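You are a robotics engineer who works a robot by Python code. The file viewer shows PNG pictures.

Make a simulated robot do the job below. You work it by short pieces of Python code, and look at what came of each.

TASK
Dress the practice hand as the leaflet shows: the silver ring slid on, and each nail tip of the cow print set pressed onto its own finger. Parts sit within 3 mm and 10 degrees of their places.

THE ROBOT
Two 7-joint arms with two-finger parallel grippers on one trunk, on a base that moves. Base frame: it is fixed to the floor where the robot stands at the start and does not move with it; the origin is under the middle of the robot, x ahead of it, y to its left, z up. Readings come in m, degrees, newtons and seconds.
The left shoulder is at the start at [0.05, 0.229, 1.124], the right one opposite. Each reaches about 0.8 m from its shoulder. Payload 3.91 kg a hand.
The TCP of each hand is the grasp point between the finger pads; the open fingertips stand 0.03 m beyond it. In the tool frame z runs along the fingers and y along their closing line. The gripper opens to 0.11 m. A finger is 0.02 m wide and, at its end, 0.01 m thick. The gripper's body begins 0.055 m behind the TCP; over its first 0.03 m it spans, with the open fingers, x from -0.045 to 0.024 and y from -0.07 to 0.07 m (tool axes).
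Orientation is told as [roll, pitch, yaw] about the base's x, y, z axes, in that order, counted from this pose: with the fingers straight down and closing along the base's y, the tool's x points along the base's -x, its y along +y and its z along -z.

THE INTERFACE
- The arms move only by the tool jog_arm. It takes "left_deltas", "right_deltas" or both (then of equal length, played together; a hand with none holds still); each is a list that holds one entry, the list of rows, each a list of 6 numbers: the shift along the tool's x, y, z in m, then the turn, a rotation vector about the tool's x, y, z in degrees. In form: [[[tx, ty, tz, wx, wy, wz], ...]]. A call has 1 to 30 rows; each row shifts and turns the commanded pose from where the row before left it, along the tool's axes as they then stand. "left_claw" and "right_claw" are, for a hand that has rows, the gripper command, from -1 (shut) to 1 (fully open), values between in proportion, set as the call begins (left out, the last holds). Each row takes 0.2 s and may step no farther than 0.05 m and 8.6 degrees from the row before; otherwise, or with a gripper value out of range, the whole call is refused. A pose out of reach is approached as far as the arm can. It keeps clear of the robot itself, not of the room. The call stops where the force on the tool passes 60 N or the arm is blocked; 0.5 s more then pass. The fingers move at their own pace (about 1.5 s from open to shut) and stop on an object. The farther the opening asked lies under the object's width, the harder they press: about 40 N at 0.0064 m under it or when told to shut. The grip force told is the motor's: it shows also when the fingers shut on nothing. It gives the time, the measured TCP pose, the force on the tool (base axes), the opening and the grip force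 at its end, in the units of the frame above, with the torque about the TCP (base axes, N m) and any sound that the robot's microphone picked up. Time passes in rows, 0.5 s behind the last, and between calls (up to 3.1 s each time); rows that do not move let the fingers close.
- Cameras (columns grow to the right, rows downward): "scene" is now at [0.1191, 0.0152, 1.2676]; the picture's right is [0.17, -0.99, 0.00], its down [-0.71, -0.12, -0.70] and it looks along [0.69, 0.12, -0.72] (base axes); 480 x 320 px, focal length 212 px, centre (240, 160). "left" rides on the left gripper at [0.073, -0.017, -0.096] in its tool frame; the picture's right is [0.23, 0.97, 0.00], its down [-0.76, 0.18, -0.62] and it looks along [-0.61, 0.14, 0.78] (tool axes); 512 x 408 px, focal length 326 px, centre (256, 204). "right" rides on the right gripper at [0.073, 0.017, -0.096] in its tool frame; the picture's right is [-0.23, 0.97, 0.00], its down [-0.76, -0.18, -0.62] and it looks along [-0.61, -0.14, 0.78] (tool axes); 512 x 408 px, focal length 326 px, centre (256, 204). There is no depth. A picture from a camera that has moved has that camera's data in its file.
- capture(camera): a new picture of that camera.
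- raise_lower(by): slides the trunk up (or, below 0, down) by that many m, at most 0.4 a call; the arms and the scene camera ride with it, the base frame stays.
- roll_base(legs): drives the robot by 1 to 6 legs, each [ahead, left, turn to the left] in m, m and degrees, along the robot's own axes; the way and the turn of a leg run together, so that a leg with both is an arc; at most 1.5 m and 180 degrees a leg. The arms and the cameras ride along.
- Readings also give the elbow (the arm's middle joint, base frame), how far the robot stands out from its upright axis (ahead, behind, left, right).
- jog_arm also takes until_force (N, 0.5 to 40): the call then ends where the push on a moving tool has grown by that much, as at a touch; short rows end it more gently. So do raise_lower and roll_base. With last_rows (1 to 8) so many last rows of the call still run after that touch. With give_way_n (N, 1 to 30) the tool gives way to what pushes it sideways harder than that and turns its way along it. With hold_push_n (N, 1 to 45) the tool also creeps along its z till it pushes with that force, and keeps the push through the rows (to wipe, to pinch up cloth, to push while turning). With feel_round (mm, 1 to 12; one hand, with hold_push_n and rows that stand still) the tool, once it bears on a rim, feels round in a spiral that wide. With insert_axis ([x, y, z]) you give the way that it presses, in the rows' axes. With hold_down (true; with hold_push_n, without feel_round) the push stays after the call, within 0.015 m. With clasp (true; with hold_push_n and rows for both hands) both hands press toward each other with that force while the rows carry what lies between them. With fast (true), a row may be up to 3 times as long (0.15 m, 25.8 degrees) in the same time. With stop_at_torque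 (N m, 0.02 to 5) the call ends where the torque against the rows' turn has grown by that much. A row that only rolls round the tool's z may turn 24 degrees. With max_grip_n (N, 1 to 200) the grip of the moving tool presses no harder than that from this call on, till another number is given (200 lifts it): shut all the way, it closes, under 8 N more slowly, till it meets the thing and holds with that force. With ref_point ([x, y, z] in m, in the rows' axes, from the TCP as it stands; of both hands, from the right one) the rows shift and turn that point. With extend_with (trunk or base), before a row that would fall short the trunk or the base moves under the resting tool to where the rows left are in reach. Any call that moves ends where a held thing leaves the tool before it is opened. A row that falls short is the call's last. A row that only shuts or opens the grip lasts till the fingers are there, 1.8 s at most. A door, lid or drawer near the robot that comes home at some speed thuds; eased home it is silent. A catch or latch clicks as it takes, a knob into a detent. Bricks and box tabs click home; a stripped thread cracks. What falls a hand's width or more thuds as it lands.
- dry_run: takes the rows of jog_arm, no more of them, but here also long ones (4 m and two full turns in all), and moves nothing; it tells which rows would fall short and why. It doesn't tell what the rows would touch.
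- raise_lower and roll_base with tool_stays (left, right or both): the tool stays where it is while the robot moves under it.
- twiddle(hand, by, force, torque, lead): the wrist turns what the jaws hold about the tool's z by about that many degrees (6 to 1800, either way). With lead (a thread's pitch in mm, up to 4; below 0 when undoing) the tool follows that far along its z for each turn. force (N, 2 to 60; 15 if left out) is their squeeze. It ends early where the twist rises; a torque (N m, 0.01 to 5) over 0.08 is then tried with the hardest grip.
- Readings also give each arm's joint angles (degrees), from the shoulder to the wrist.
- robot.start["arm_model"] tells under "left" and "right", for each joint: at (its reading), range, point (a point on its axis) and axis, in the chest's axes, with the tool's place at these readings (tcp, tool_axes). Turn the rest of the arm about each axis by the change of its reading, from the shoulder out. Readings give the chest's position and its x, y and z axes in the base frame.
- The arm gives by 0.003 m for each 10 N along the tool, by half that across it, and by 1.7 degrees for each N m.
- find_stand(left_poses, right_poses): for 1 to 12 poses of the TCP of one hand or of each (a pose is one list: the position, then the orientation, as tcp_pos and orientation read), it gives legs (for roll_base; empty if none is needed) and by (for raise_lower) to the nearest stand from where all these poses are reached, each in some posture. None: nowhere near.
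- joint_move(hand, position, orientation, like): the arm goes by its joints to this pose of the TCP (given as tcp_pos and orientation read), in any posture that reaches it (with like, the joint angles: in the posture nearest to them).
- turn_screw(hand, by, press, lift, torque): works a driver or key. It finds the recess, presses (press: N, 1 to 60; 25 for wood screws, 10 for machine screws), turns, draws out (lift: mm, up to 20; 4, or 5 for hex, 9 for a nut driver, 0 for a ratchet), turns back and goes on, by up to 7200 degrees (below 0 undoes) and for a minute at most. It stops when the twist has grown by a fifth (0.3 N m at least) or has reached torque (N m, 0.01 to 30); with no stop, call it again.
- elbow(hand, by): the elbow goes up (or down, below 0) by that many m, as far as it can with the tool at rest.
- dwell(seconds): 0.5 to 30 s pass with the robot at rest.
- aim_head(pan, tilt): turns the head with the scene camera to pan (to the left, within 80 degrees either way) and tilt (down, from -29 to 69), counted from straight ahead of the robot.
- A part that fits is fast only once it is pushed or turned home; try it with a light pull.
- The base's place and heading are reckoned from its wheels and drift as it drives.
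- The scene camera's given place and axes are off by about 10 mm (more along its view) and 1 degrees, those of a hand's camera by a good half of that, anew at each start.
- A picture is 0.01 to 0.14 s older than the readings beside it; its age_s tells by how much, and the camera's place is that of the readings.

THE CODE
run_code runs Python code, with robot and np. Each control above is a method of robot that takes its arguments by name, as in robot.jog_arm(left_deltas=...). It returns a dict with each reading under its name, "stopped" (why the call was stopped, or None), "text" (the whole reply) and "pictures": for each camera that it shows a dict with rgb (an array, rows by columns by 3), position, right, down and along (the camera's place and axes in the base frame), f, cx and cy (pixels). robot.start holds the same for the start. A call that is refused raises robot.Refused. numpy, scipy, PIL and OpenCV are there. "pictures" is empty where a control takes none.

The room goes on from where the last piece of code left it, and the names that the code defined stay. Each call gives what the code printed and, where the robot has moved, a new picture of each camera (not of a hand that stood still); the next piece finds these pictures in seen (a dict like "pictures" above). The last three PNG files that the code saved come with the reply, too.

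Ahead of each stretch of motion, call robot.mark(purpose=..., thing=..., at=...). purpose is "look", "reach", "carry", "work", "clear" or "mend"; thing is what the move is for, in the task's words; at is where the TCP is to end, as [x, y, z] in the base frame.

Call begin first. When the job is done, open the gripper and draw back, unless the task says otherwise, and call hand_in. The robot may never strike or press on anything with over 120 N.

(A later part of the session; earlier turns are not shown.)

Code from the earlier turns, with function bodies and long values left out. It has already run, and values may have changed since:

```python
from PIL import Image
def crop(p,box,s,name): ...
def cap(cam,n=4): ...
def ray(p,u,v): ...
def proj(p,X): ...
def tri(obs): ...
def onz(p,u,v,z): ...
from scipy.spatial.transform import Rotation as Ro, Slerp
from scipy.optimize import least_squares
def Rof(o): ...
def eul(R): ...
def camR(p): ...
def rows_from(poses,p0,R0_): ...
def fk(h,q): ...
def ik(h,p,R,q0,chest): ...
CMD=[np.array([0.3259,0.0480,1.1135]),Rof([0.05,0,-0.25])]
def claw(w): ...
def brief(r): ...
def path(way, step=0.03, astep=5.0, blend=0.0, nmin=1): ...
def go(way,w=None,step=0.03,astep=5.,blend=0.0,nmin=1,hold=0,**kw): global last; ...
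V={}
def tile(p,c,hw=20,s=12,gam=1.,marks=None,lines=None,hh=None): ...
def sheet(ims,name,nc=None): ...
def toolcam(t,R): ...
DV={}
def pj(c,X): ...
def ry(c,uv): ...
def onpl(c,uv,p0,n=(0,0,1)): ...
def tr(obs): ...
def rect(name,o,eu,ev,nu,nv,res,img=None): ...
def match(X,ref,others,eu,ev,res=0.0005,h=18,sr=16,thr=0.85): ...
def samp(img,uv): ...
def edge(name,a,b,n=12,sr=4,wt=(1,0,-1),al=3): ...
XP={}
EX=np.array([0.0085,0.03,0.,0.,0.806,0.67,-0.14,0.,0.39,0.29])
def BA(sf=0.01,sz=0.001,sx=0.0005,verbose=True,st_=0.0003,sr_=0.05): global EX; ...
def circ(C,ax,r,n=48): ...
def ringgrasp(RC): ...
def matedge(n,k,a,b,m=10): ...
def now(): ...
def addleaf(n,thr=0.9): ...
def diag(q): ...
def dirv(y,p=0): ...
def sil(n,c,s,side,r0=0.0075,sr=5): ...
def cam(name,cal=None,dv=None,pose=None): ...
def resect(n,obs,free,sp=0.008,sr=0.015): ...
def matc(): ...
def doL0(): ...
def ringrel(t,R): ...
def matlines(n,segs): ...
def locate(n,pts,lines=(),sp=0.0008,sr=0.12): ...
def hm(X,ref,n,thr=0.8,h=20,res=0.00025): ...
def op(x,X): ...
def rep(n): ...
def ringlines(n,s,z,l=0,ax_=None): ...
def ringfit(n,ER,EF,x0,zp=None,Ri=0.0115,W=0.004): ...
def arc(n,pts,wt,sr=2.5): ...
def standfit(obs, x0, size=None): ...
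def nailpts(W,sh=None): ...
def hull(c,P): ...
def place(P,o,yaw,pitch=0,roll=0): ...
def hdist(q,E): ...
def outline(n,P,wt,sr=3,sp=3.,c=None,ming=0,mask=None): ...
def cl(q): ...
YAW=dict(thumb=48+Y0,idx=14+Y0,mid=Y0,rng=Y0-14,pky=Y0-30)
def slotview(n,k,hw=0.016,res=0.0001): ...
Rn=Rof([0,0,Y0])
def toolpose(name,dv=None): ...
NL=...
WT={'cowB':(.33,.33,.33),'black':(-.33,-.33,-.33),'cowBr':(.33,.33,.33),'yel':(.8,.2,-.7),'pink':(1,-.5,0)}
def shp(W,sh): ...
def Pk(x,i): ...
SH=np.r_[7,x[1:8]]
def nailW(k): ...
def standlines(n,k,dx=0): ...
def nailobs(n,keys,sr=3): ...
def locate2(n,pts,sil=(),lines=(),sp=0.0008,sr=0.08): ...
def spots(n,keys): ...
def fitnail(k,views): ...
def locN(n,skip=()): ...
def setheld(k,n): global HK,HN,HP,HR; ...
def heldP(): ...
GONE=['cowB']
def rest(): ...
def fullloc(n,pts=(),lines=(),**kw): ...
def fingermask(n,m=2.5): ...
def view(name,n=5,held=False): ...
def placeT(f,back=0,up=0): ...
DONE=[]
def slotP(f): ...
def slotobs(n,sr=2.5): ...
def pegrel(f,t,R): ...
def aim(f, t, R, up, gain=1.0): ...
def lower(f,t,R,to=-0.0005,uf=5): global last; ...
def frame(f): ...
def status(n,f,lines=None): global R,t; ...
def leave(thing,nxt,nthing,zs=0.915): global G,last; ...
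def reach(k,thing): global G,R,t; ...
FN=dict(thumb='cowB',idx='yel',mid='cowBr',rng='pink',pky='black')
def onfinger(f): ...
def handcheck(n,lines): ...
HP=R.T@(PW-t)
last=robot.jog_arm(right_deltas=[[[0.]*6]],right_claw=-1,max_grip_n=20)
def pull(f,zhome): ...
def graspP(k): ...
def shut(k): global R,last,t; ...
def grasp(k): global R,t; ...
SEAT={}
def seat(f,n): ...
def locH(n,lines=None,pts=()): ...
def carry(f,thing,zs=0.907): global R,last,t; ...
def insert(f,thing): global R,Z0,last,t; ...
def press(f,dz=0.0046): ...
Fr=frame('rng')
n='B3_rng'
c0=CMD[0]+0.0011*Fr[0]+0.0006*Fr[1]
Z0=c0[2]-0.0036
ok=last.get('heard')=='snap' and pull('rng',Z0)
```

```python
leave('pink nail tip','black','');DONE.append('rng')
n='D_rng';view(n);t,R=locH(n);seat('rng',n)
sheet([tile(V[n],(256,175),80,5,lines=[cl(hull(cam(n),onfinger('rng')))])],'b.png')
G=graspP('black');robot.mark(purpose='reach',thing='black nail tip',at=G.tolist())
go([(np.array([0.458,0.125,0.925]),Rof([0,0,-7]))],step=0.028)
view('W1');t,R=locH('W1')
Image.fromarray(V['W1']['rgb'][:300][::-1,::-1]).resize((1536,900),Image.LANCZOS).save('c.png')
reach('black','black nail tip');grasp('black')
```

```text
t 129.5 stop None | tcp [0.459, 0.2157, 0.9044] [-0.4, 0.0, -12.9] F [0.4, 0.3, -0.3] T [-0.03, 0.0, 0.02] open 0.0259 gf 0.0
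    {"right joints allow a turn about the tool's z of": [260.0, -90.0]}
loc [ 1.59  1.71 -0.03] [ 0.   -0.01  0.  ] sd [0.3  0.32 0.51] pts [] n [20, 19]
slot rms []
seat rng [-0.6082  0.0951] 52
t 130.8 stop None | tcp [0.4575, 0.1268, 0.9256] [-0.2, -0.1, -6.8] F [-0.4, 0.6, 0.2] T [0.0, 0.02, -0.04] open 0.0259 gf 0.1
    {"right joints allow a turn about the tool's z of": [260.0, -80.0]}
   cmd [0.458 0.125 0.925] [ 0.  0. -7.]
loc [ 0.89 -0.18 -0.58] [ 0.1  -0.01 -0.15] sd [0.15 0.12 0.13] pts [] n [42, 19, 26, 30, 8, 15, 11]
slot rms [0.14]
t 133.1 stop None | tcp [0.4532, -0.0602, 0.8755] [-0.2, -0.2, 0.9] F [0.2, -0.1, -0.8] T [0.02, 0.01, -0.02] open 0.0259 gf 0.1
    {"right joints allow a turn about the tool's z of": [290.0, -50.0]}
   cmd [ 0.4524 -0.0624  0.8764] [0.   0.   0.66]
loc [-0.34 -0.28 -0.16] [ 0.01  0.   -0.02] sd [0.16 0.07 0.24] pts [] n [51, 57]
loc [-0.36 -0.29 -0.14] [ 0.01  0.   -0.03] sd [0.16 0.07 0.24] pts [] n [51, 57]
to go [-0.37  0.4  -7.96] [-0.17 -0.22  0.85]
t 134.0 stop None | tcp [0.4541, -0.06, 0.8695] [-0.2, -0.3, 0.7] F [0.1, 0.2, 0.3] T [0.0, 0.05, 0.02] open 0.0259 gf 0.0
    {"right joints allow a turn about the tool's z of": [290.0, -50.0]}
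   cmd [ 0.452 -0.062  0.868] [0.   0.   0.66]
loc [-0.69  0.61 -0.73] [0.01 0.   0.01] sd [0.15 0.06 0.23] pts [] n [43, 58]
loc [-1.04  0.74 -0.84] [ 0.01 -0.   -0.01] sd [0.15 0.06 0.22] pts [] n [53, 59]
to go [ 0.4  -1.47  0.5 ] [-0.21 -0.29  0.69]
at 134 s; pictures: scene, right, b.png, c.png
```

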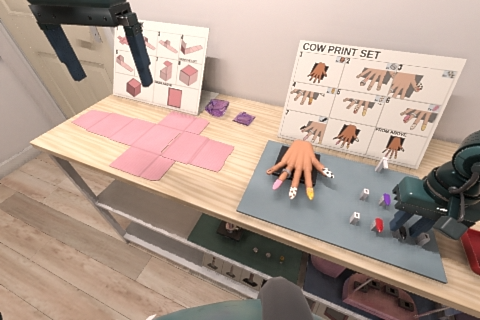

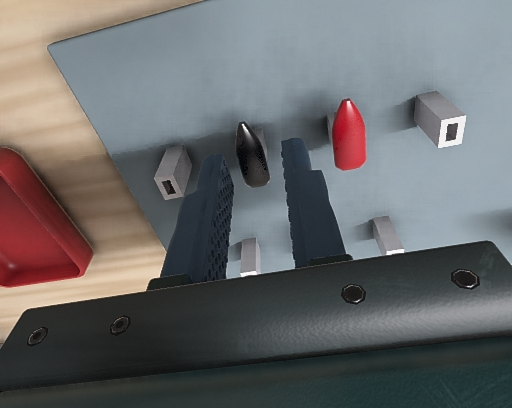

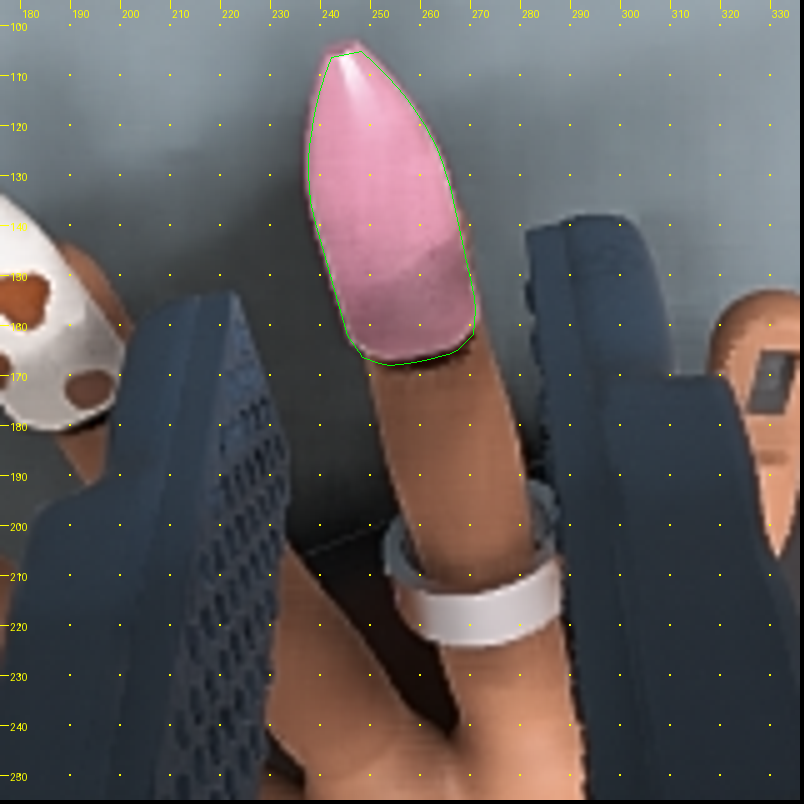

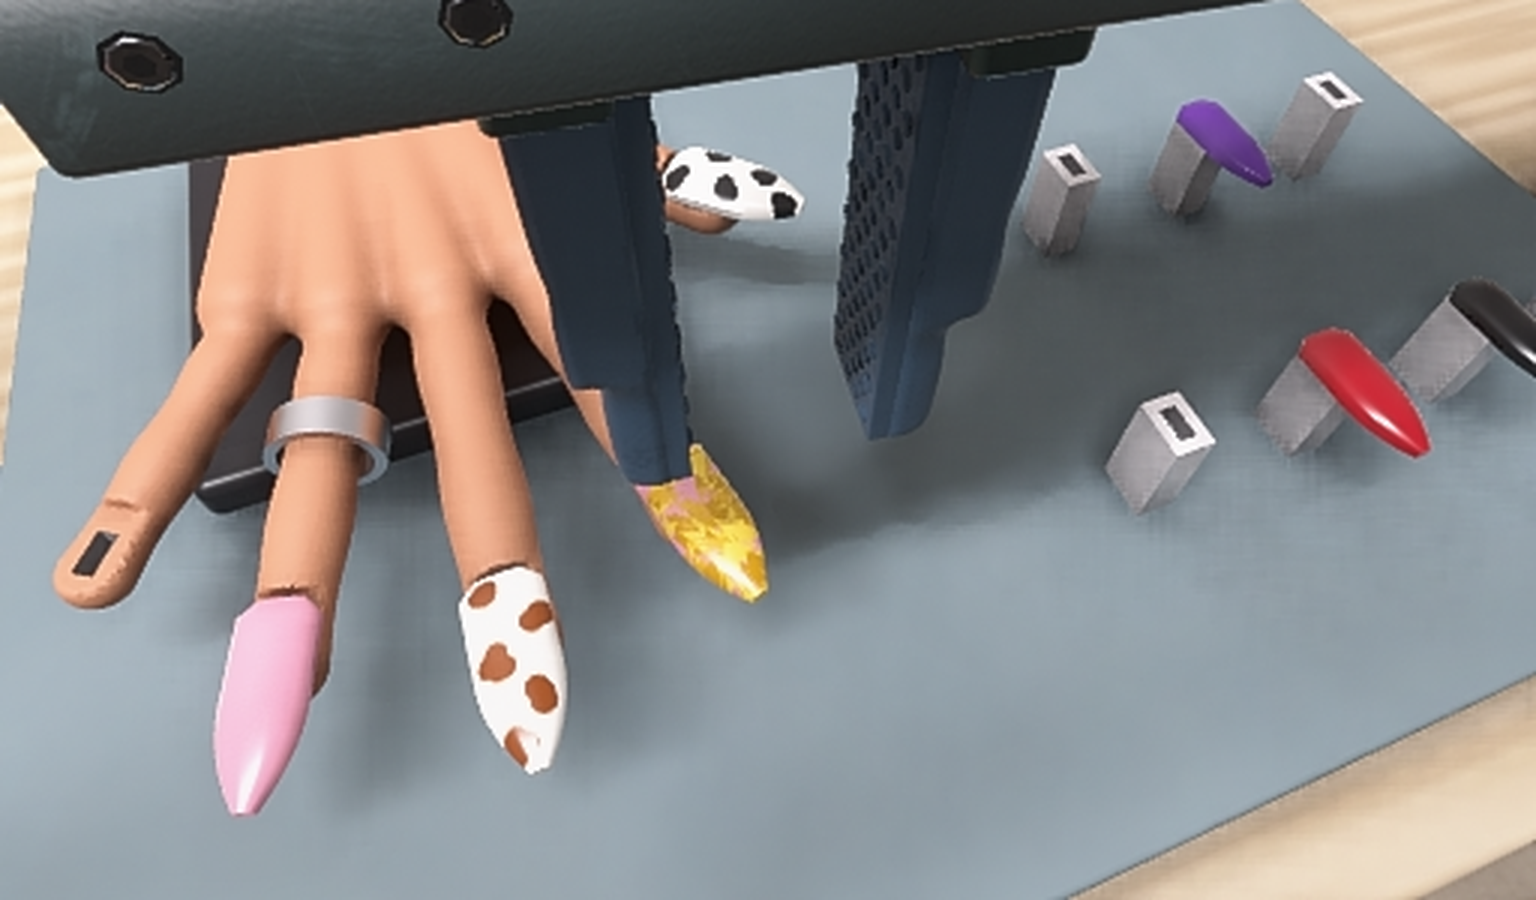

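```python
go([(CMD[0]+[0,-0.0012,0.0005],Rn)]);t,R=locN('G2_black',GONE);print('to go',((G-t)*1000).round(2))
n='G2_black';t,R=fullloc(n,(),lambda:matlines(n,[('right',(52,55),(160,240))]));print('to go',((G-t)*1000).round(2))
if abs(G-t)[2]<0.0005 and abs(G-t)[1]<0.001: shut('black')
```

```text
t 134.5 stop None | tcp [0.4527, -0.0606, 0.8694] [-0.2, -0.2, 0.9] F [-0.3, 0.1, -0.8] T [-0.01, 0.01, -0.03] open 0.0259 gf 0.0
    {"right joints allow a turn about the tool's z of": [290.0, -50.0]}
   cmd [ 0.452  -0.0632  0.8685] [0.   0.   0.66]
loc [-0.31  0.15 -0.42] [ 0.   -0.01 -0.03] sd [0.17 0.07 0.23] pts [] n [52, 57]
loc [ 0.31  0.09 -0.76] [ 0.01 -0.01 -0.03] sd [0.16 0.07 0.23] pts [] n [54, 59]
to go [-0.09  0.38 -0.58]
loc [ 0.28  0.1  -0.74] [-0.   -0.02 -0.06] sd [0.14 0.06 0.17] pts [] n [54, 59]
loc [ 0.28  0.1  -0.74] [-0.   -0.02 -0.06] sd [0.15 0.06 0.17] pts [] n [54, 59]
to go [-0.06  0.38 -0.6 ]
at 135 s; pictures: scene
```

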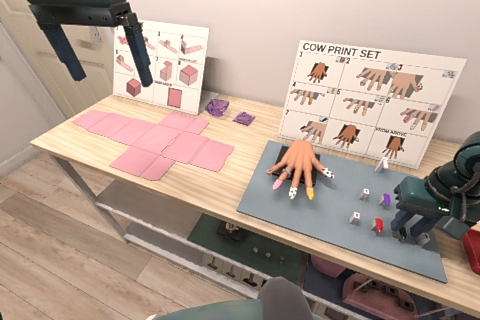

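```python
go([(CMD[0]+[0,0.0001,-0.0005],Rn)]);t,R=locN('G2_black',GONE)
n='G2_black';t,R=fullloc(n,(),lambda:matlines(n,[('right',(52,55),(160,240))]));print('to go',((G-t)*1000).round(2))
if abs(G-t)[2]<0.00055 and abs(G-t)[1]<0.001: shut('black')
```

```text
t 134.9 stop None | tcp [0.4535, -0.0613, 0.8691] [-0.2, -0.2, 0.7] F [0.4, 0.3, 0.4] T [0.01, 0.04, 0.0] open 0.0259 gf 0.0
    {"right joints allow a turn about the tool's z of": [290.0, -50.0]}
   cmd [ 0.452  -0.0631  0.868 ] [0.   0.   0.66]
loc [-0.51 -0.13 -0.91] [ 0.01  0.   -0.03] sd [0.15 0.06 0.22] pts [] n [52, 60]
loc [-0.6  -0.14 -0.91] [ 0.01 -0.   -0.02] sd [0.15 0.06 0.22] pts [] n [53, 59]
loc [-0.65 -0.14 -0.81] [-0.01 -0.01 -0.03] sd [0.14 0.06 0.17] pts [] n [54, 59]
loc [-0.65 -0.13 -0.81] [-0.02 -0.01 -0.03] sd [0.14 0.06 0.17] pts [] n [53, 59]
to go [-0.12  0.49  0.31]
t 136.4 stop None | tcp [0.4535, -0.0615, 0.8689] [-0.4, -0.1, 0.6] F [1.2, -1.8, 0.4] T [-0.07, -0.04, 0.03] open 0.0118 gf 17.0
    {'left_mean force': [-0.09, -0.04, 0.18], 'right_mean force': [0.07, -0.23, 0.0], "right joints allow a turn about the tool's z of": [290.0, -50.0]}
loc [-0.34  0.77 -0.91] [-0.   -0.    0.02] sd [0.32 0.14 0.56] pts [] n [59]
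loc [-0.39  0.97 -1.28] [-0.   -0.    0.02] sd [0.34 0.14 0.59] pts [] n [59]
peg in tool [-2.3929  0.8316 30.1366]
at 136 s; pictures: scene, right, a.png
```

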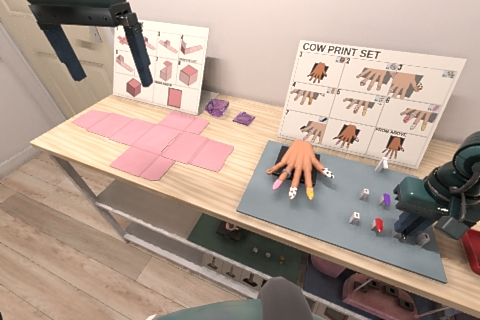

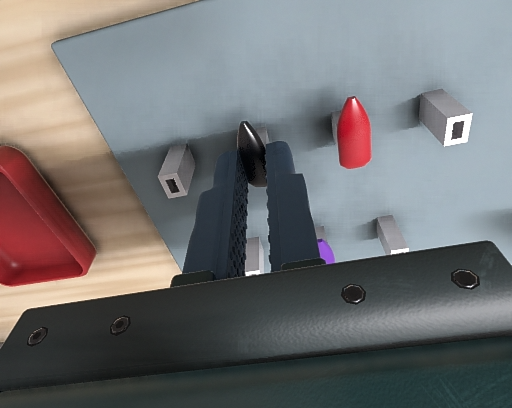

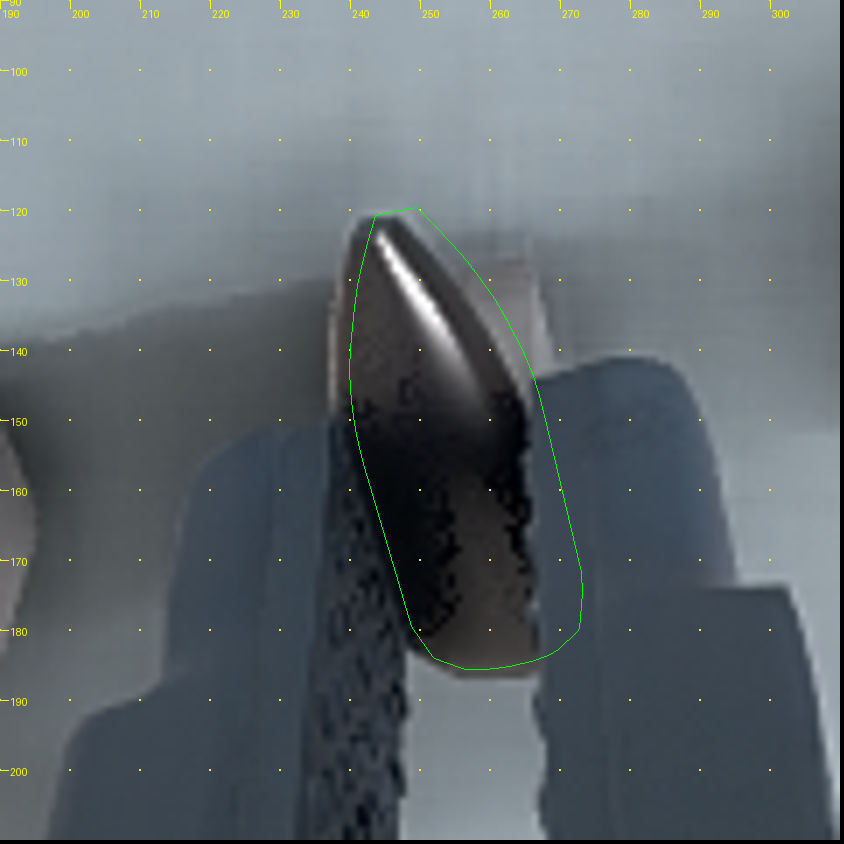

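```python
HP[:]=[-0.0034,-0.0002,0.0305]
carry('pky','black nail tip',zs=0.916)
```

```text
[-0.0028 -0.0002  0.0305]
t 141.1 stop None | tcp [0.4908, 0.2481, 0.8937] [-0.6, -0.1, -29.4] F [0.1, -0.1, 0.3] T [0.01, 0.0, 0.03] open 0.0117 gf 17.6
    {"right joints allow a turn about the tool's z of": [250.0, -100.0]}
F(along,lat,up) [ 0.1 -0.   0.3] T [0.01 0.   0.03]
loc [ 1.32  0.19 -0.66] [ 0.   -0.01  0.03] sd [0.17 0.27 0.37] pts [] n [23, 25, 27]
slot rms []
peg-slot along,lat,up [1.52 0.88 5.27] ang [-0.16 -0.   -0.06]
at 141 s; pictures: scene, right, a.png
```

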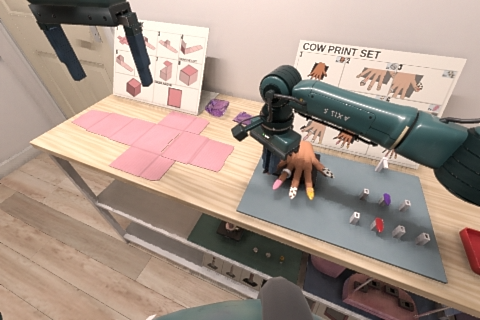

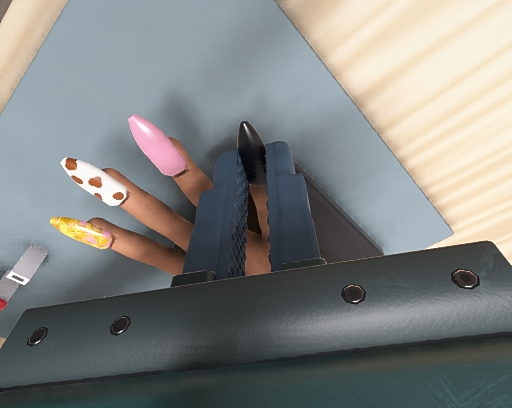

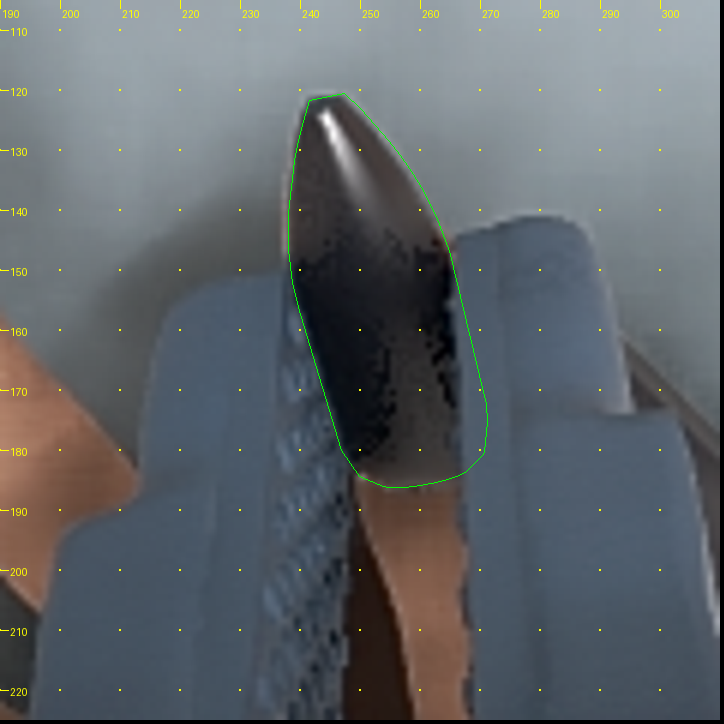

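```python
import io,contextlib
def autolines(n):
    e=EX;ex=np.array([np.cos(e[7]),np.sin(e[7]),0]);ey=np.array([-ex[1],ex[0],0]);C=np.array([e[5],e[6],e[4]]);c=cam(n);mk=fingermask(n,6);out=[]
    for P,d,L in [(C,ey,0.43),(C,-ex,0.28),(C+ey*(e[9]-e[6]),-ex,0.28)]:
        E=[]
        for s in np.arange(0.008,L,0.02):
            X=P+d*s
            if (X-c['o'])@c['R'][:,2]<0.03: continue
            p=pj(c,X);q=pj(c,X+d*1e-4)
            if 8<p[0]<504 and p[1]>8 and mk(p):
                a=edge(n,p,q,1,4)[0];T=(q-p)/np.linalg.norm(q-p);N=np.array([T[1],-T[0]]);v=samp(V[n]['rgb'],np.array([a+3*N,a-3*N]))@[1,0,-1]
                if v.min()<-4 and 20<v.max()<65 and np.linalg.norm(a-p)<3.5: E.append(a)
        if E: out.append((P,d,np.array(E)))
    return out
VIS={'T16':['thumb'],'D_idx':['thumb','idx'],'P_mid':['thumb','idx'],'D_mid':['thumb','idx','mid'],'G2_pink':['thumb'],'B3_rng':['idx','mid'],'P_rng':['idx','mid'],'D_rng':['idx','mid','rng'],'W1':['thumb','idx','mid','rng'],'C_pky':['idx','mid','rng']}
STAT={'T16':['pink','pur'],'D_idx':['cowBr','pink'],'P_mid':['pink','pur'],'D_mid':['pink','pur'],'G2_pink':['pink','pur','red','black'],'W1':['red','pur','black']}
HIDE={'P_mid':['mid'],'B3_rng':['rng'],'P_rng':['rng'],'C_pky':['pky']}
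JX={f:np.zeros(4) for f in YAW};HX=np.zeros(3);HC=np.array([0.48,0.19,0.857])
def Hm(h,P): return (P-HC)@Ro.from_euler('z',h[2]).as_matrix().T+HC+np.r_[h[:2],0]
def seatP(f,x): k=FN[f];return place(nailpts(NL[k][2],shp(NL[k][2],SH)),XP[f]+x[:3]@frame(f),YAW[f]+np.degrees(x[3]))
def joint():
    global HX,DONE
    vs=list(VIS);fs=sorted({f for v in VIS.values() for f in v});keepD=list(DONE)
    for it in range(2):
        ob={}
        for n in vs:
            DONE=list(set(VIS[n]+['thumb']+HIDE.get(n,[])));mk=fingermask(n)
            ob[n]=(slotobs(n),[(f,outline(n,Hm(HX,seatP(f,JX[f])),WT[FN[f]],ming=10,mask=mk)) for f in VIS[n]],nailobs(n,STAT.get(n,[])),autolines(n))
        DONE=keepD
        def f_(x):
            h=x[:3];J=x[3:3+4*len(fs)].reshape(-1,4);D=x[3+4*len(fs):-3].reshape(-1,6);b=x[-3:];r=[h/[.002,.002,.02],J[:,3]/0.03,b/[.002,.002,.001]];SP={f:Hm(h,seatP(f,J[i])) for i,f in enumerate(fs)}
            for i,n in enumerate(vs):
                c=cam(n,dv=D[i]);so,se,sta,ln=ob[n]
                r+=[hdist(pj(c,Hm(h,P)),E)/.8 for P,E in so]+[hdist(pj(c,SP[f]),E)/1. for f,E in se if len(E)>6]+[hdist(pj(c,P),E)/1. for P,E in sta]
                for P,d,uv in ln:
                    nn=np.cross(P-c['o'],d);r.append(ry(c,uv)@nn/np.linalg.norm(nn)*326/0.6)
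                r+=[(D[i,:3]-b)/0.0006,D[i,3:]/np.radians(0.1)]
            return np.concatenate(r)
        s=least_squares(f_,np.r_[HX,np.concatenate([JX[f] for f in fs]),np.concatenate([DV[n] for n in vs]),0,0,0],x_scale=1e-3,loss='soft_l1',max_nfev=8);x=s.x;sd=np.sqrt(np.diag(np.linalg.inv(s.jac.T@s.jac)))
        HX=x[:3]
        for i,f in enumerate(fs): JX[f]=x[3+4*i:7+4*i]
        for i,n in enumerate(vs): DV[n]=x[3+4*len(fs)+6*i:9+4*len(fs)+6*i]
    print('hand',HX[:2]*1000,np.degrees(HX[2]),'bias',x[-3:]*1000)
    for i,f in enumerate(fs): print(f,(JX[f][:3]*1000).round(2),np.degrees(JX[f][3]).round(2),'sd',(sd[3+4*i:6+4*i]*1000).round(2))
joint()
t,R=toolpose('C_pky');print(frame('pky')@(t+R@HP-Hm(HX,XP['pky']))*1000)
```

```text
hand [-0.7132 -0.0379] 0.12103224080721499 bias [ 0.1382  0.4783 -0.1384]
idx [-0.3   0.34  0.67] 0.59 sd [0.17 0.13 0.27]
mid [-0.24  0.17  0.67] -0.15 sd [0.16 0.1  0.25]
rng [-0.66  0.07  0.69] 0.35 sd [0.17 0.12 0.24]
thumb [ 0.19 -0.29  0.86] 0.47 sd [0.27 0.17 0.37]
[1.5326 0.7558 5.5891]
at 141 s; pictures: none, as the robot has not moved
```

```python
for f in DONE: SEAT[f]=Hm(HX,seatP(f,JX[f]))
for f in YAW: XP[f]=Hm(HX,XP[f]);YAW[f]+=np.degrees(HX[2])
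HX=np.zeros(3);AX0=XP['rng']+[0,0,-0.0032];fd=dirv(YAW['rng']);lat=np.cross([0,0,1],fd)
LP=[('left',(282,8),(448,226))]
e,Re=aim('pky',t,R,0.0053,0.8)
robot.mark(purpose='carry',thing='black nail tip',at=placeT('pky')[0].tolist())
go([(e,CMD[1])],step=0.002);status('A_pky','pky',LP)
d=frame('pky')@(t+R@HP-XP['pky'])
if np.abs(d[:2]).max()<0.0008: print(insert('pky','black nail tip'))
```

```text
t 141.6 stop None | tcp [0.4888, 0.2476, 0.8938] [-0.6, 0.0, -29.4] F [-0.2, 0.1, -0.8] T [-0.04, 0.02, 0.0] open 0.0117 gf 17.2
    {"right joints allow a turn about the tool's z of": [250.0, -100.0]}
   cmd [0.489  0.2455 0.8936] [ -0.43  -0.13 -29.32]
F(along,lat,up) [-0.2 -0.  -0.8] T [-0.04 -0.    0.  ]
loc [ 0.2  -0.1  -0.68] [-0.03 -0.01 -0.11] sd [0.15 0.15 0.23] pts [] n [22, 25, 26]
slot rms []
peg-slot along,lat,up [ 0.35 -0.38  5.55] ang [-0.19  0.02 -0.21]
t 143.3 stop None | tcp [0.4881, 0.2477, 0.8897] [-0.5, -0.1, -29.4] F [0.5, -0.9, 4.3] T [-0.02, -0.04, -0.02] open 0.0118 gf 17.7
    {'left_mean force': [0.24, -0.1, -0.19], 'right_mean force': [-0.03, -0.65, 3.88], "right joints allow a turn about the tool's z of": [250.0, -100.0]}
F(along,lat,up) [ 0.3 -0.6  3.9] T [ 0.   -0.04 -0.02]
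loc [ 0.48 -0.51 -0.07] [-0.   -0.    0.03] sd [0.16 0.26 0.34] pts [] n [23, 25, 27]
slot rms []
peg-slot along,lat,up [-0.3  -1.44  1.94] ang [-0.08 -0.04 -0.14]
True
at 143 s; pictures: scene, right, a.png
```

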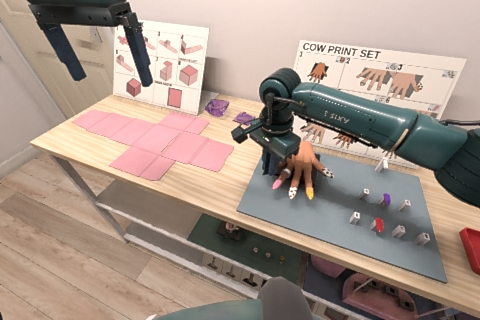

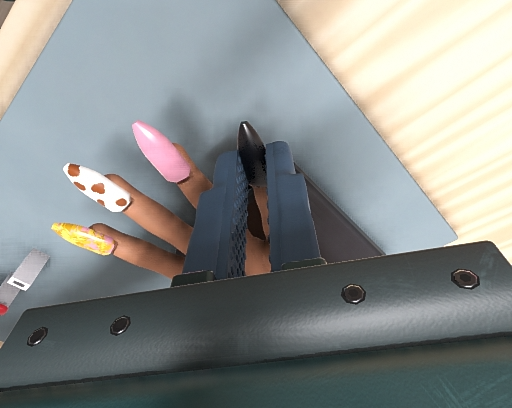

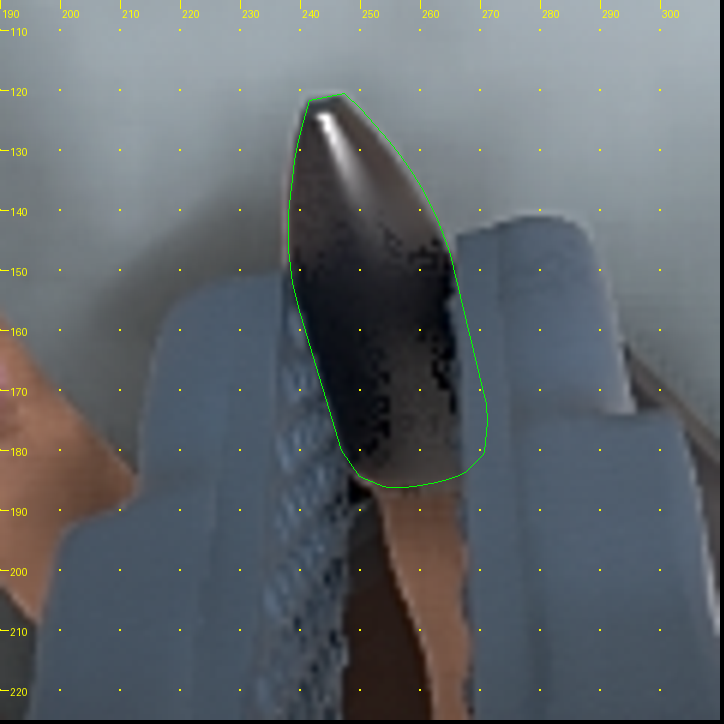

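```python
t,R=locH('B_pky',LP);pegrel('pky',t,R)
a_=dirv(YAW['pky']);l_=np.cross([0,0,1],a_)
def fsil(n,s,side,O,r0=0.0065,sr=5):
    c=cam(n);X=O+s*a_;nn=np.cross(a_,X-c['o']);nn*=side/np.linalg.norm(nn)
    e=edge(n,pj(c,X+nn*r0),pj(c,X+nn*r0+a_*1e-4),1,sr,wt=(1,0,-0.5),al=1)[0];m=np.cross(ry(c,e),a_);return abs((X-c['o'])@m)/np.linalg.norm(m)*1000
O=XP['pky']+[0,0,-0.003]
for n,sides in [('W1',(1,-1)),('B3_rng',(1,-1)),('P_mid',(1,-1)),('C_pky',(-1,)),('A_pky',(-1,)),('B_pky',(-1,))]:
    for sd in sides: print(n,sd,np.round([fsil(n,s/1000,sd,O) for s in (18,22,26,30,34,38,42)],1))
```

```text
loc [ 0.46 -0.32  0.23] [ 0.04 -0.    0.  ] sd [0.14 0.16 0.24] pts [] n [23, 25, 27]
slot rms []
peg-slot along,lat,up [-0.43 -1.26  2.25] ang [-0.05 -0.02 -0.16]
W1 1 [6.6 6.5 6.1 5.8 5.7 6.2 6.6]
W1 -1 [5.2 5.2 5.  4.8 4.6 5.4 5.4]
B3_rng 1 [6.7 6.6 6.2 5.9 5.9 6.1 6.4]
B3_rng -1 [7.4 7.4 6.7 5.2 4.2 4.1 4.3]
P_mid 1 [6.5 6.4 6.1 5.7 5.8 6.1 4.2]
P_mid -1 [5.  5.4 5.  5.  5.  4.6 5.5]
C_pky -1 [7.4 7.6 7.3 7.1 7.2 7.7 8.1]
A_pky -1 [7.5 7.5 7.3 7.1 7.3 7.7 4.3]
B_pky -1 [7.3 7.4 7.2 7.  7.2 7.6 8. ]
at 143 s; pictures: none, as the robot has not moved
```

```python
robot.mark(purpose='work',thing='black nail tip',at=placeT('pky')[0].tolist())
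ok=press('pky',0.005) and pull('pky',Z0-0.0003);print(ok)
```

```text
t 144.8 stop None | tcp [0.4888, 0.2473, 0.8861] [-0.5, -0.1, -29.4] F [0.3, -1.2, 9.1] T [-0.03, 0.0, -0.03] open 0.0118 gf 17.4
    {'left_mean force': [-0.36, -0.06, -0.44], 'right_mean force': [-0.25, -1.33, 8.81], "right joints allow a turn about the tool's z of": [250.0, -100.0]}
   cmd [0.4887 0.2453 0.8831] [ -0.43  -0.13 -29.32]
F(along,lat,up) [ 0.4 -1.3  8.8] T [-0.03 -0.01 -0.03]
loc [-0.1  -0.4   0.31] [-0.01 -0.   -0.01] sd [0.16 0.26 0.35] pts [] n [24, 25, 26]
slot rms []
peg-slot along,lat,up [-0.15 -1.41 -0.7 ] ang [-0.07 -0.06 -0.2 ]
False
at 145 s; pictures: scene, a.png
```

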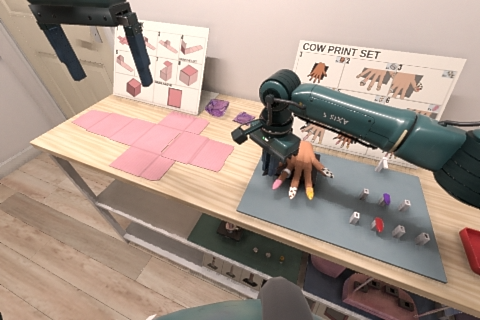

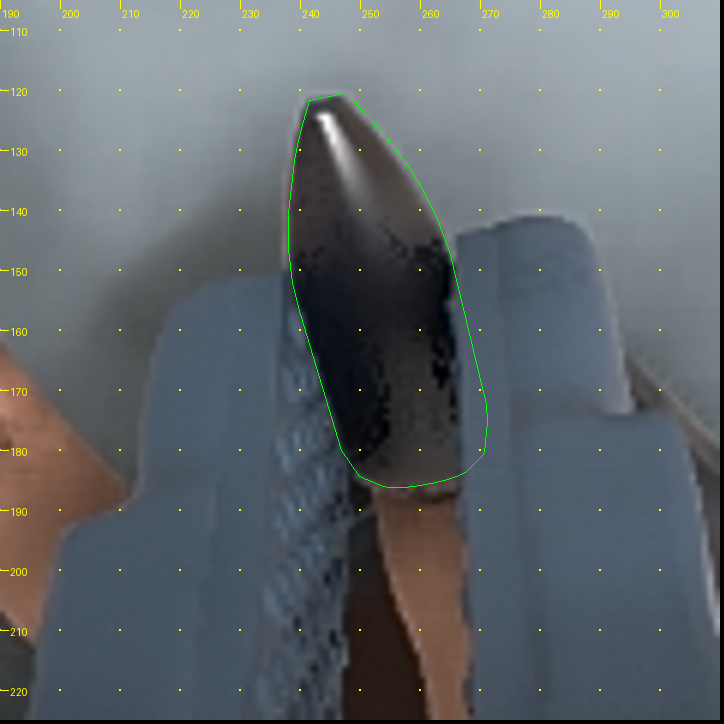

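```python
ok=press('pky',0.0078) and pull('pky',Z0-0.0005);print(ok)
```

```text
t 146.1 stop None | tcp [0.4888, 0.2471, 0.886] [-0.2, -0.2, -29.4] F [-1.1, 1.2, 13.1] T [0.04, -0.05, -0.02] open 0.0118 gf 17.7
    {'left_mean force': [0.15, 0.01, -0.23], 'right_mean force': [-0.7, 0.1, 12.97], "right joints allow a turn about the tool's z of": [260.0, -100.0]}
   cmd [0.4885 0.2445 0.8803] [ -0.43  -0.13 -29.32]
F(along,lat,up) [-0.7 -0.3 13. ] T [ 0.06 -0.02 -0.02]
loc [-0.03 -0.19  0.44] [-0.01  0.01  0.04] sd [0.17 0.27 0.35] pts [] n [24, 25, 26]
slot rms []
peg-slot along,lat,up [ 0.19 -1.5  -0.89] ang [ 0.19 -0.11 -0.17]
False
at 146 s; pictures: scene, a.png
```

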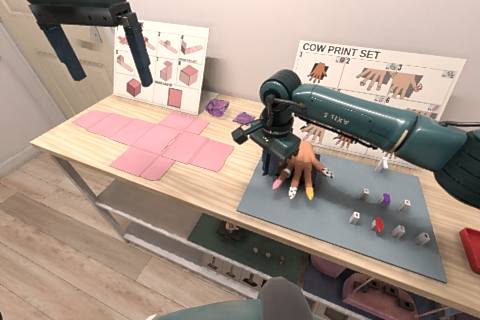

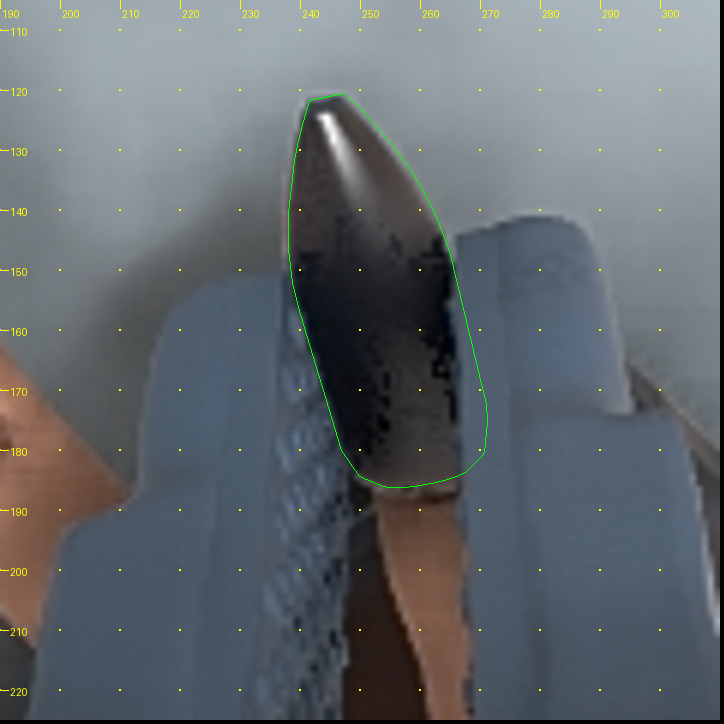

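```python
Fr=frame('pky');PW=t+R@HP+[0,0,0.0001]
e=np.r_[(CMD[0]+[0.0003,0.001,0])[:2],Z0-0.0005]
robot.mark(purpose='mend',thing='black nail tip',at=(e+[0,0,0.0007]).tolist())
go([(e,CMD[1])],step=0.0025)
ps=[(e,CMD[1])]*2+[(e+[0,0,0.0005],CMD[1])]
last=robot.jog_arm(right_deltas=[rows_from(ps,*CMD)],right_claw=claw(0.018));brief(last);CMD[0]=ps[-1][0]
status('O_pky','pky')
```

```text
t 147.1 stop None | tcp [0.4889, 0.2472, 0.8861] [-0.5, -0.1, -29.4] F [0.8, -0.1, 0.6] T [0.05, -0.02, 0.02] open 0.0118 gf 17.3
    {"right joints allow a turn about the tool's z of": [250.0, -100.0]}
   cmd [0.4888 0.2455 0.8876] [ -0.43  -0.13 -29.32]
t 148.1 stop None | tcp [0.4889, 0.2473, 0.8862] [-0.6, -0.1, -29.4] F [0.6, -0.6, 0.9] T [-0.08, -0.02, -0.02] open 0.0176 gf 0.1
    {"right joints allow a turn about the tool's z of": [250.0, -100.0]}
F(along,lat,up) [ 0.8 -0.2  0.9] T [-0.06 -0.06 -0.02]
loc [-0.28 -0.45  0.18] [-0.01  0.   -0.01] sd [0.16 0.26 0.34] pts [] n [24, 26, 25]
slot rms []
peg-slot along,lat,up [-0.08 -1.51 -0.78] ang [-0.2  -0.   -0.15]
at 148 s; pictures: scene, right, a.png
```

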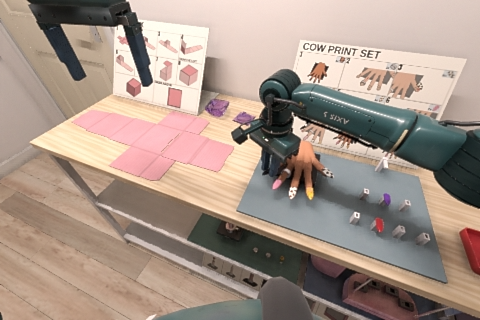

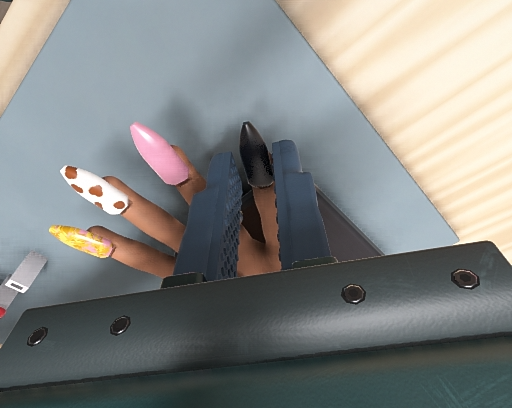

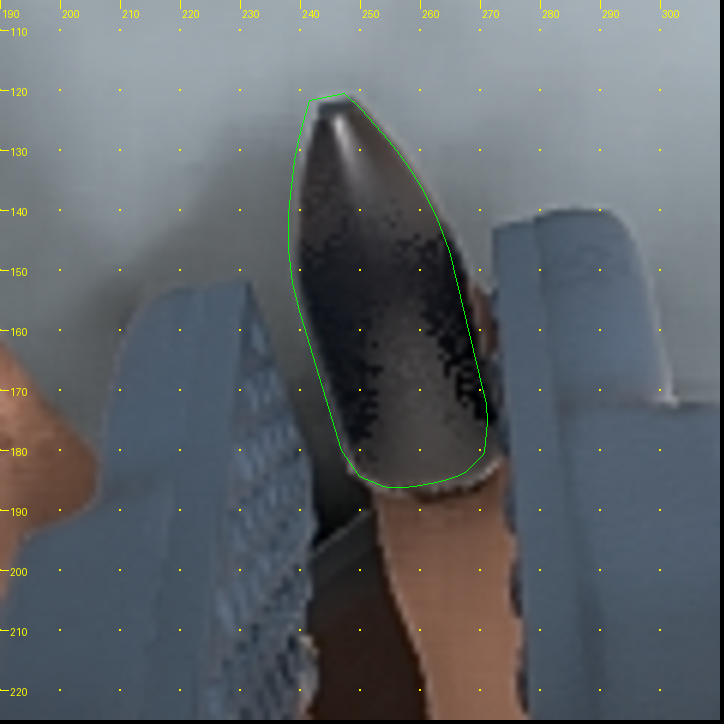

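```python
PW=PW+0.00075*Fr[1]
go([(CMD[0]+0.0006*Fr[1]+[0,0,0.0005],CMD[1])]);status('O2_pky','pky')
h=R.T@(PW-t);print(h*1000)
```

```text
t 148.5 stop None | tcp [0.4891, 0.2466, 0.8892] [-0.5, -0.1, -29.4] F [0.2, -0.9, 0.8] T [0.02, 0.02, 0.0] open 0.0176 gf 0.0
    {"right joints allow a turn about the tool's z of": [250.0, -100.0]}
   cmd [0.4891 0.246  0.8886] [ -0.43  -0.13 -29.32]
F(along,lat,up) [ 0.6 -0.7  0.8] T [0.01 0.03 0.  ]
loc [-0.2   0.03 -0.39] [-0.   -0.    0.03] sd [0.16 0.26 0.35] pts [] n [23, 25, 25]
slot rms []
peg-slot along,lat,up [-0.09 -1.32  0.54] ang [-0.12 -0.   -0.14]
[-3.0484  0.3828 31.8062]
at 149 s; pictures: scene, a.png
```

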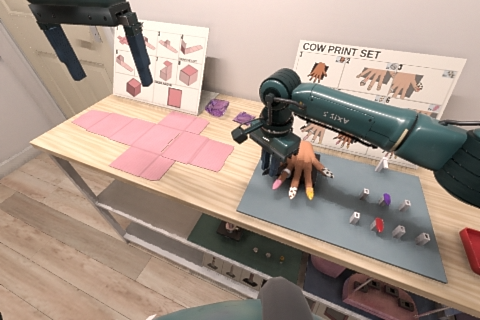

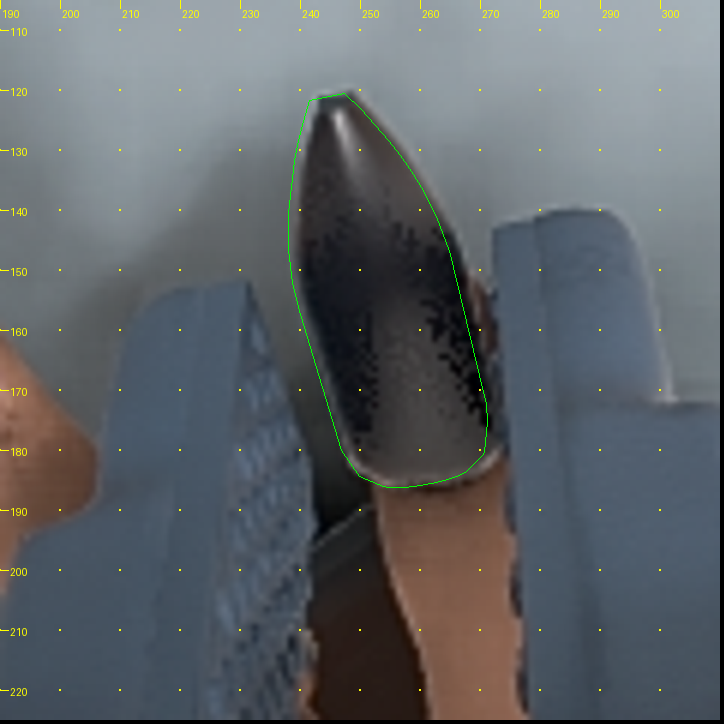

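```python
import inspect
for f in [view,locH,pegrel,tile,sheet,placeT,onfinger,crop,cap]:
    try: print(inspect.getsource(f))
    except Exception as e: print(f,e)
print(XP,YAW,SEAT)
from PIL import Image
p=robot.capture(camera='right')['pictures']['right']
Image.fromarray(p['rgb']).resize((1024,816),Image.LANCZOS).save('r.png')
Image.fromarray(p['rgb'][105:225,190:310]).resize((960,960),Image.LANCZOS).save('rz.png')
p=robot.capture(camera='scene')['pictures']['scene']
Image.fromarray(p['rgb']).resize((1440,960),Image.LANCZOS).save('s.png')
```

```text
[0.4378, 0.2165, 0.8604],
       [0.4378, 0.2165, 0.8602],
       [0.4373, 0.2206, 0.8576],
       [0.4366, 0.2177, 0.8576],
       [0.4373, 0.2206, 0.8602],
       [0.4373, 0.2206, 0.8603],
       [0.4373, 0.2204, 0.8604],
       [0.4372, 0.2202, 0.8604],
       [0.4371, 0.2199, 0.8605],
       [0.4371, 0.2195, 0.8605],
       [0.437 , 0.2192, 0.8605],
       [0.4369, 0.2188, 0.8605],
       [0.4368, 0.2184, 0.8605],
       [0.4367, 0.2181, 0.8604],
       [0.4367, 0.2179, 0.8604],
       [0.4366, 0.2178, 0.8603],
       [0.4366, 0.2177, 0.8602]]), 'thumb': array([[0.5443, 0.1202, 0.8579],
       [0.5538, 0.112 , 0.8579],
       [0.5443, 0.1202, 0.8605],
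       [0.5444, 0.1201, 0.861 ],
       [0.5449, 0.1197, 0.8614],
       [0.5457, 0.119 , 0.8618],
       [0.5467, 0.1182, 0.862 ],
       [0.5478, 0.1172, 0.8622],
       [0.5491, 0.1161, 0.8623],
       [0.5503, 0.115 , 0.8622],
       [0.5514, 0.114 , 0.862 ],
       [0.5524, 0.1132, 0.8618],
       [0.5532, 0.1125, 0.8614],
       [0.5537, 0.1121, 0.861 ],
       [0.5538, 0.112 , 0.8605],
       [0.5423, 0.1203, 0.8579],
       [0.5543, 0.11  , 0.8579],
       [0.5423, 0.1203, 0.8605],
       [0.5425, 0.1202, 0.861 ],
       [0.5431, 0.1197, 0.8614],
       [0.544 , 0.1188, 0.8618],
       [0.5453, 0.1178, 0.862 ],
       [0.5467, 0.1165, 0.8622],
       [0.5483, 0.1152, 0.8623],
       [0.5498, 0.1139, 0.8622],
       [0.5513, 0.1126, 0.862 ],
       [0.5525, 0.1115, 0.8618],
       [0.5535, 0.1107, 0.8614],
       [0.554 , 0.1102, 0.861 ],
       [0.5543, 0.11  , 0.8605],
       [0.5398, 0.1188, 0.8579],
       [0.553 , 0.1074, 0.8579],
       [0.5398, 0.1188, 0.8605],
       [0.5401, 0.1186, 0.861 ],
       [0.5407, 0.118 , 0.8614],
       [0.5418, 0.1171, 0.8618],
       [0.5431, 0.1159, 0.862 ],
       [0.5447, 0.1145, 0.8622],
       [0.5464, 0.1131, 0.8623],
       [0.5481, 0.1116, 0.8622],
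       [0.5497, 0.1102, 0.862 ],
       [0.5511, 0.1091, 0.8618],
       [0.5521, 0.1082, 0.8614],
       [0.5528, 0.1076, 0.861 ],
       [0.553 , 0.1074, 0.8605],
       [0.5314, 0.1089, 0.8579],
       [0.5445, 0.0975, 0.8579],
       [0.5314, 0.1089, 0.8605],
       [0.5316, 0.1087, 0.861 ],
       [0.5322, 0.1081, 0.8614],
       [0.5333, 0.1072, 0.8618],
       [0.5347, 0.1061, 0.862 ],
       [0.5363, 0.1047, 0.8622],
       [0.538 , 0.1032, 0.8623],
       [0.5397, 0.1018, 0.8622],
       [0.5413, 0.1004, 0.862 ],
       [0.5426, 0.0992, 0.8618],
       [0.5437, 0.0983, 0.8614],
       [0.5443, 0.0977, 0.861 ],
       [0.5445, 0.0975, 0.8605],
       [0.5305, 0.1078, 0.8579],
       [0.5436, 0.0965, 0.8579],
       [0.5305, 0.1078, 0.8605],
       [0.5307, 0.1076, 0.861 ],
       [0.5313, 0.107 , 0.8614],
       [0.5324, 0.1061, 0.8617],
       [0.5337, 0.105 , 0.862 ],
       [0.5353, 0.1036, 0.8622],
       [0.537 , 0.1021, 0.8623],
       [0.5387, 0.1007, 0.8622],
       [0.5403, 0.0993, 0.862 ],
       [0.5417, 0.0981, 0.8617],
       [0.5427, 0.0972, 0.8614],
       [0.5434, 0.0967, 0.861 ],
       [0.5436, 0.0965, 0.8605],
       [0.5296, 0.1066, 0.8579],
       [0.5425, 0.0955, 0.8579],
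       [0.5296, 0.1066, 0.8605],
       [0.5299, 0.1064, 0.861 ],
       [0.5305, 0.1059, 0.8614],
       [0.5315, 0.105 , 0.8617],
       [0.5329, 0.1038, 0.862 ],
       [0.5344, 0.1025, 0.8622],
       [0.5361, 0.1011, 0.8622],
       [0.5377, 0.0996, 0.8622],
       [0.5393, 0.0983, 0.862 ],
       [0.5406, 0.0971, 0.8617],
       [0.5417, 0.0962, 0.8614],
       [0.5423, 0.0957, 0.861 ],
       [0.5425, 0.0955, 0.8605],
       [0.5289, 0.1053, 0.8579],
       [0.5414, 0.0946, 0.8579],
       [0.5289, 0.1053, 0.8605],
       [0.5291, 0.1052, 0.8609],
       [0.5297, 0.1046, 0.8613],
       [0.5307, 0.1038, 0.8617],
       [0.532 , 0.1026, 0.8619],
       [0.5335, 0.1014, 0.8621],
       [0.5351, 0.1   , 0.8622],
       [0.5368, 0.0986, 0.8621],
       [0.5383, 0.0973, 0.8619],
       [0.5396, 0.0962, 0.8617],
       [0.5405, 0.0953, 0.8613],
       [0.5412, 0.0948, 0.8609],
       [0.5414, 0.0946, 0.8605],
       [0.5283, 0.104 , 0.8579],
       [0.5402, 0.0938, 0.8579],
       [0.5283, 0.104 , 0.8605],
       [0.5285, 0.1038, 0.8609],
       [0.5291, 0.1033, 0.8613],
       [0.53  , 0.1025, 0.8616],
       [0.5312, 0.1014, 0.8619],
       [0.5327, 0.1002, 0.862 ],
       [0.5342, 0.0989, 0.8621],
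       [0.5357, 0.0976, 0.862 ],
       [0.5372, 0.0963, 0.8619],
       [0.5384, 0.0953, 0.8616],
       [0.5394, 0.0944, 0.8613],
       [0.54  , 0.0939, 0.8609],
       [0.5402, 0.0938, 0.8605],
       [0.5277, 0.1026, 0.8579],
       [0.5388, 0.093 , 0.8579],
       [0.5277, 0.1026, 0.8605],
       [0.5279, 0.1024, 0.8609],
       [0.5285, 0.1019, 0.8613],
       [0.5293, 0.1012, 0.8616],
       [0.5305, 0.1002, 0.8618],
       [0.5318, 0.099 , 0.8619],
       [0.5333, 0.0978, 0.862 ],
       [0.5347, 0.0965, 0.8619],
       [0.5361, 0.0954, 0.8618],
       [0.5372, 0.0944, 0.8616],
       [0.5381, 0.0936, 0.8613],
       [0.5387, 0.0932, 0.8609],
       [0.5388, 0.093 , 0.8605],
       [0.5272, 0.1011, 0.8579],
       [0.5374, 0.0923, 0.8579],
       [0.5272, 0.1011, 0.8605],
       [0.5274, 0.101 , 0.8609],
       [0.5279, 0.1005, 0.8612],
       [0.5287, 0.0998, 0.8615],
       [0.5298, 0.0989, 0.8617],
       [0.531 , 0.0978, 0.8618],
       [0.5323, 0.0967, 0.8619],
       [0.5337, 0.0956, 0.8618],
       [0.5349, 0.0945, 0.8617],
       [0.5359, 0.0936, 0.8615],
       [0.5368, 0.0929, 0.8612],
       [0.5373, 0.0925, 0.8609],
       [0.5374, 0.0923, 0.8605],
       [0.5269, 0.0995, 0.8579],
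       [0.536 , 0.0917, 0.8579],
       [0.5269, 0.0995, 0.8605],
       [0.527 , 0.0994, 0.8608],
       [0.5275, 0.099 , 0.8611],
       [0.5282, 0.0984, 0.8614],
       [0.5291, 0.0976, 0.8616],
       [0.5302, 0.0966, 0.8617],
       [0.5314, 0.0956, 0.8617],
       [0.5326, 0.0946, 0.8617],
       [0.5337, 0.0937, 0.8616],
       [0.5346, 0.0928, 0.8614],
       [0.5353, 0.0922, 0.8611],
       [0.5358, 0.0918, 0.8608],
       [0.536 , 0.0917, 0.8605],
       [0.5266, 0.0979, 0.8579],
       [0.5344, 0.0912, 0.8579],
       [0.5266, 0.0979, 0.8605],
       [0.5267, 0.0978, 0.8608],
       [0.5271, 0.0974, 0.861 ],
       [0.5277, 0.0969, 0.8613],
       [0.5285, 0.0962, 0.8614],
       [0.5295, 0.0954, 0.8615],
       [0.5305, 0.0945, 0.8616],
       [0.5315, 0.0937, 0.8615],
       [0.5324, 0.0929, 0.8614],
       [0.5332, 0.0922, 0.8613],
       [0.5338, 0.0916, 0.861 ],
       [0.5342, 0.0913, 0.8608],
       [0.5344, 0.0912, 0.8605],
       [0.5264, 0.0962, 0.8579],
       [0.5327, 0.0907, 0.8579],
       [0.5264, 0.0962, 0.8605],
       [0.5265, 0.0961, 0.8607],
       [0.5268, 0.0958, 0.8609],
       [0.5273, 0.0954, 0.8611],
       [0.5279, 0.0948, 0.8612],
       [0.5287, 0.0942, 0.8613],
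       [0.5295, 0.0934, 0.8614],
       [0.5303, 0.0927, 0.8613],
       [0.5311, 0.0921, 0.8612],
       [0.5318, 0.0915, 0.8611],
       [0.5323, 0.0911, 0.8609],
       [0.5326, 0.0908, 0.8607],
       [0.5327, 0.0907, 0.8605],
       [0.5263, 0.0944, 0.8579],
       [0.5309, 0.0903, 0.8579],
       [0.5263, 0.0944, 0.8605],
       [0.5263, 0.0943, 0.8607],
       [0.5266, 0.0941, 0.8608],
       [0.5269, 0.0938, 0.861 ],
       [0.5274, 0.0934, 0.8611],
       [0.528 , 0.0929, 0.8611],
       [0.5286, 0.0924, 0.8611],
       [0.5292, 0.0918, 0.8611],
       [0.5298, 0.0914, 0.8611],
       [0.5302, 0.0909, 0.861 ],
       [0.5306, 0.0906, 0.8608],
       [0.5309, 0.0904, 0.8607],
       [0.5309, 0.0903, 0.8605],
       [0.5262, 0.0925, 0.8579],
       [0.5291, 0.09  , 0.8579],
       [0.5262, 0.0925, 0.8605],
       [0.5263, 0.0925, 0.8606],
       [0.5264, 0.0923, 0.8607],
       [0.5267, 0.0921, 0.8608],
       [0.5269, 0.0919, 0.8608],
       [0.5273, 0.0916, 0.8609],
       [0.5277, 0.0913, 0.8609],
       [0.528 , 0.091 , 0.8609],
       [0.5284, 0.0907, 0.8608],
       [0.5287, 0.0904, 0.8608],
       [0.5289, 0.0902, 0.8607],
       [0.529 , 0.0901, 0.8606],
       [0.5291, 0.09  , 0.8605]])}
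at 149 s; pictures: r.png, rz.png, s.png
```

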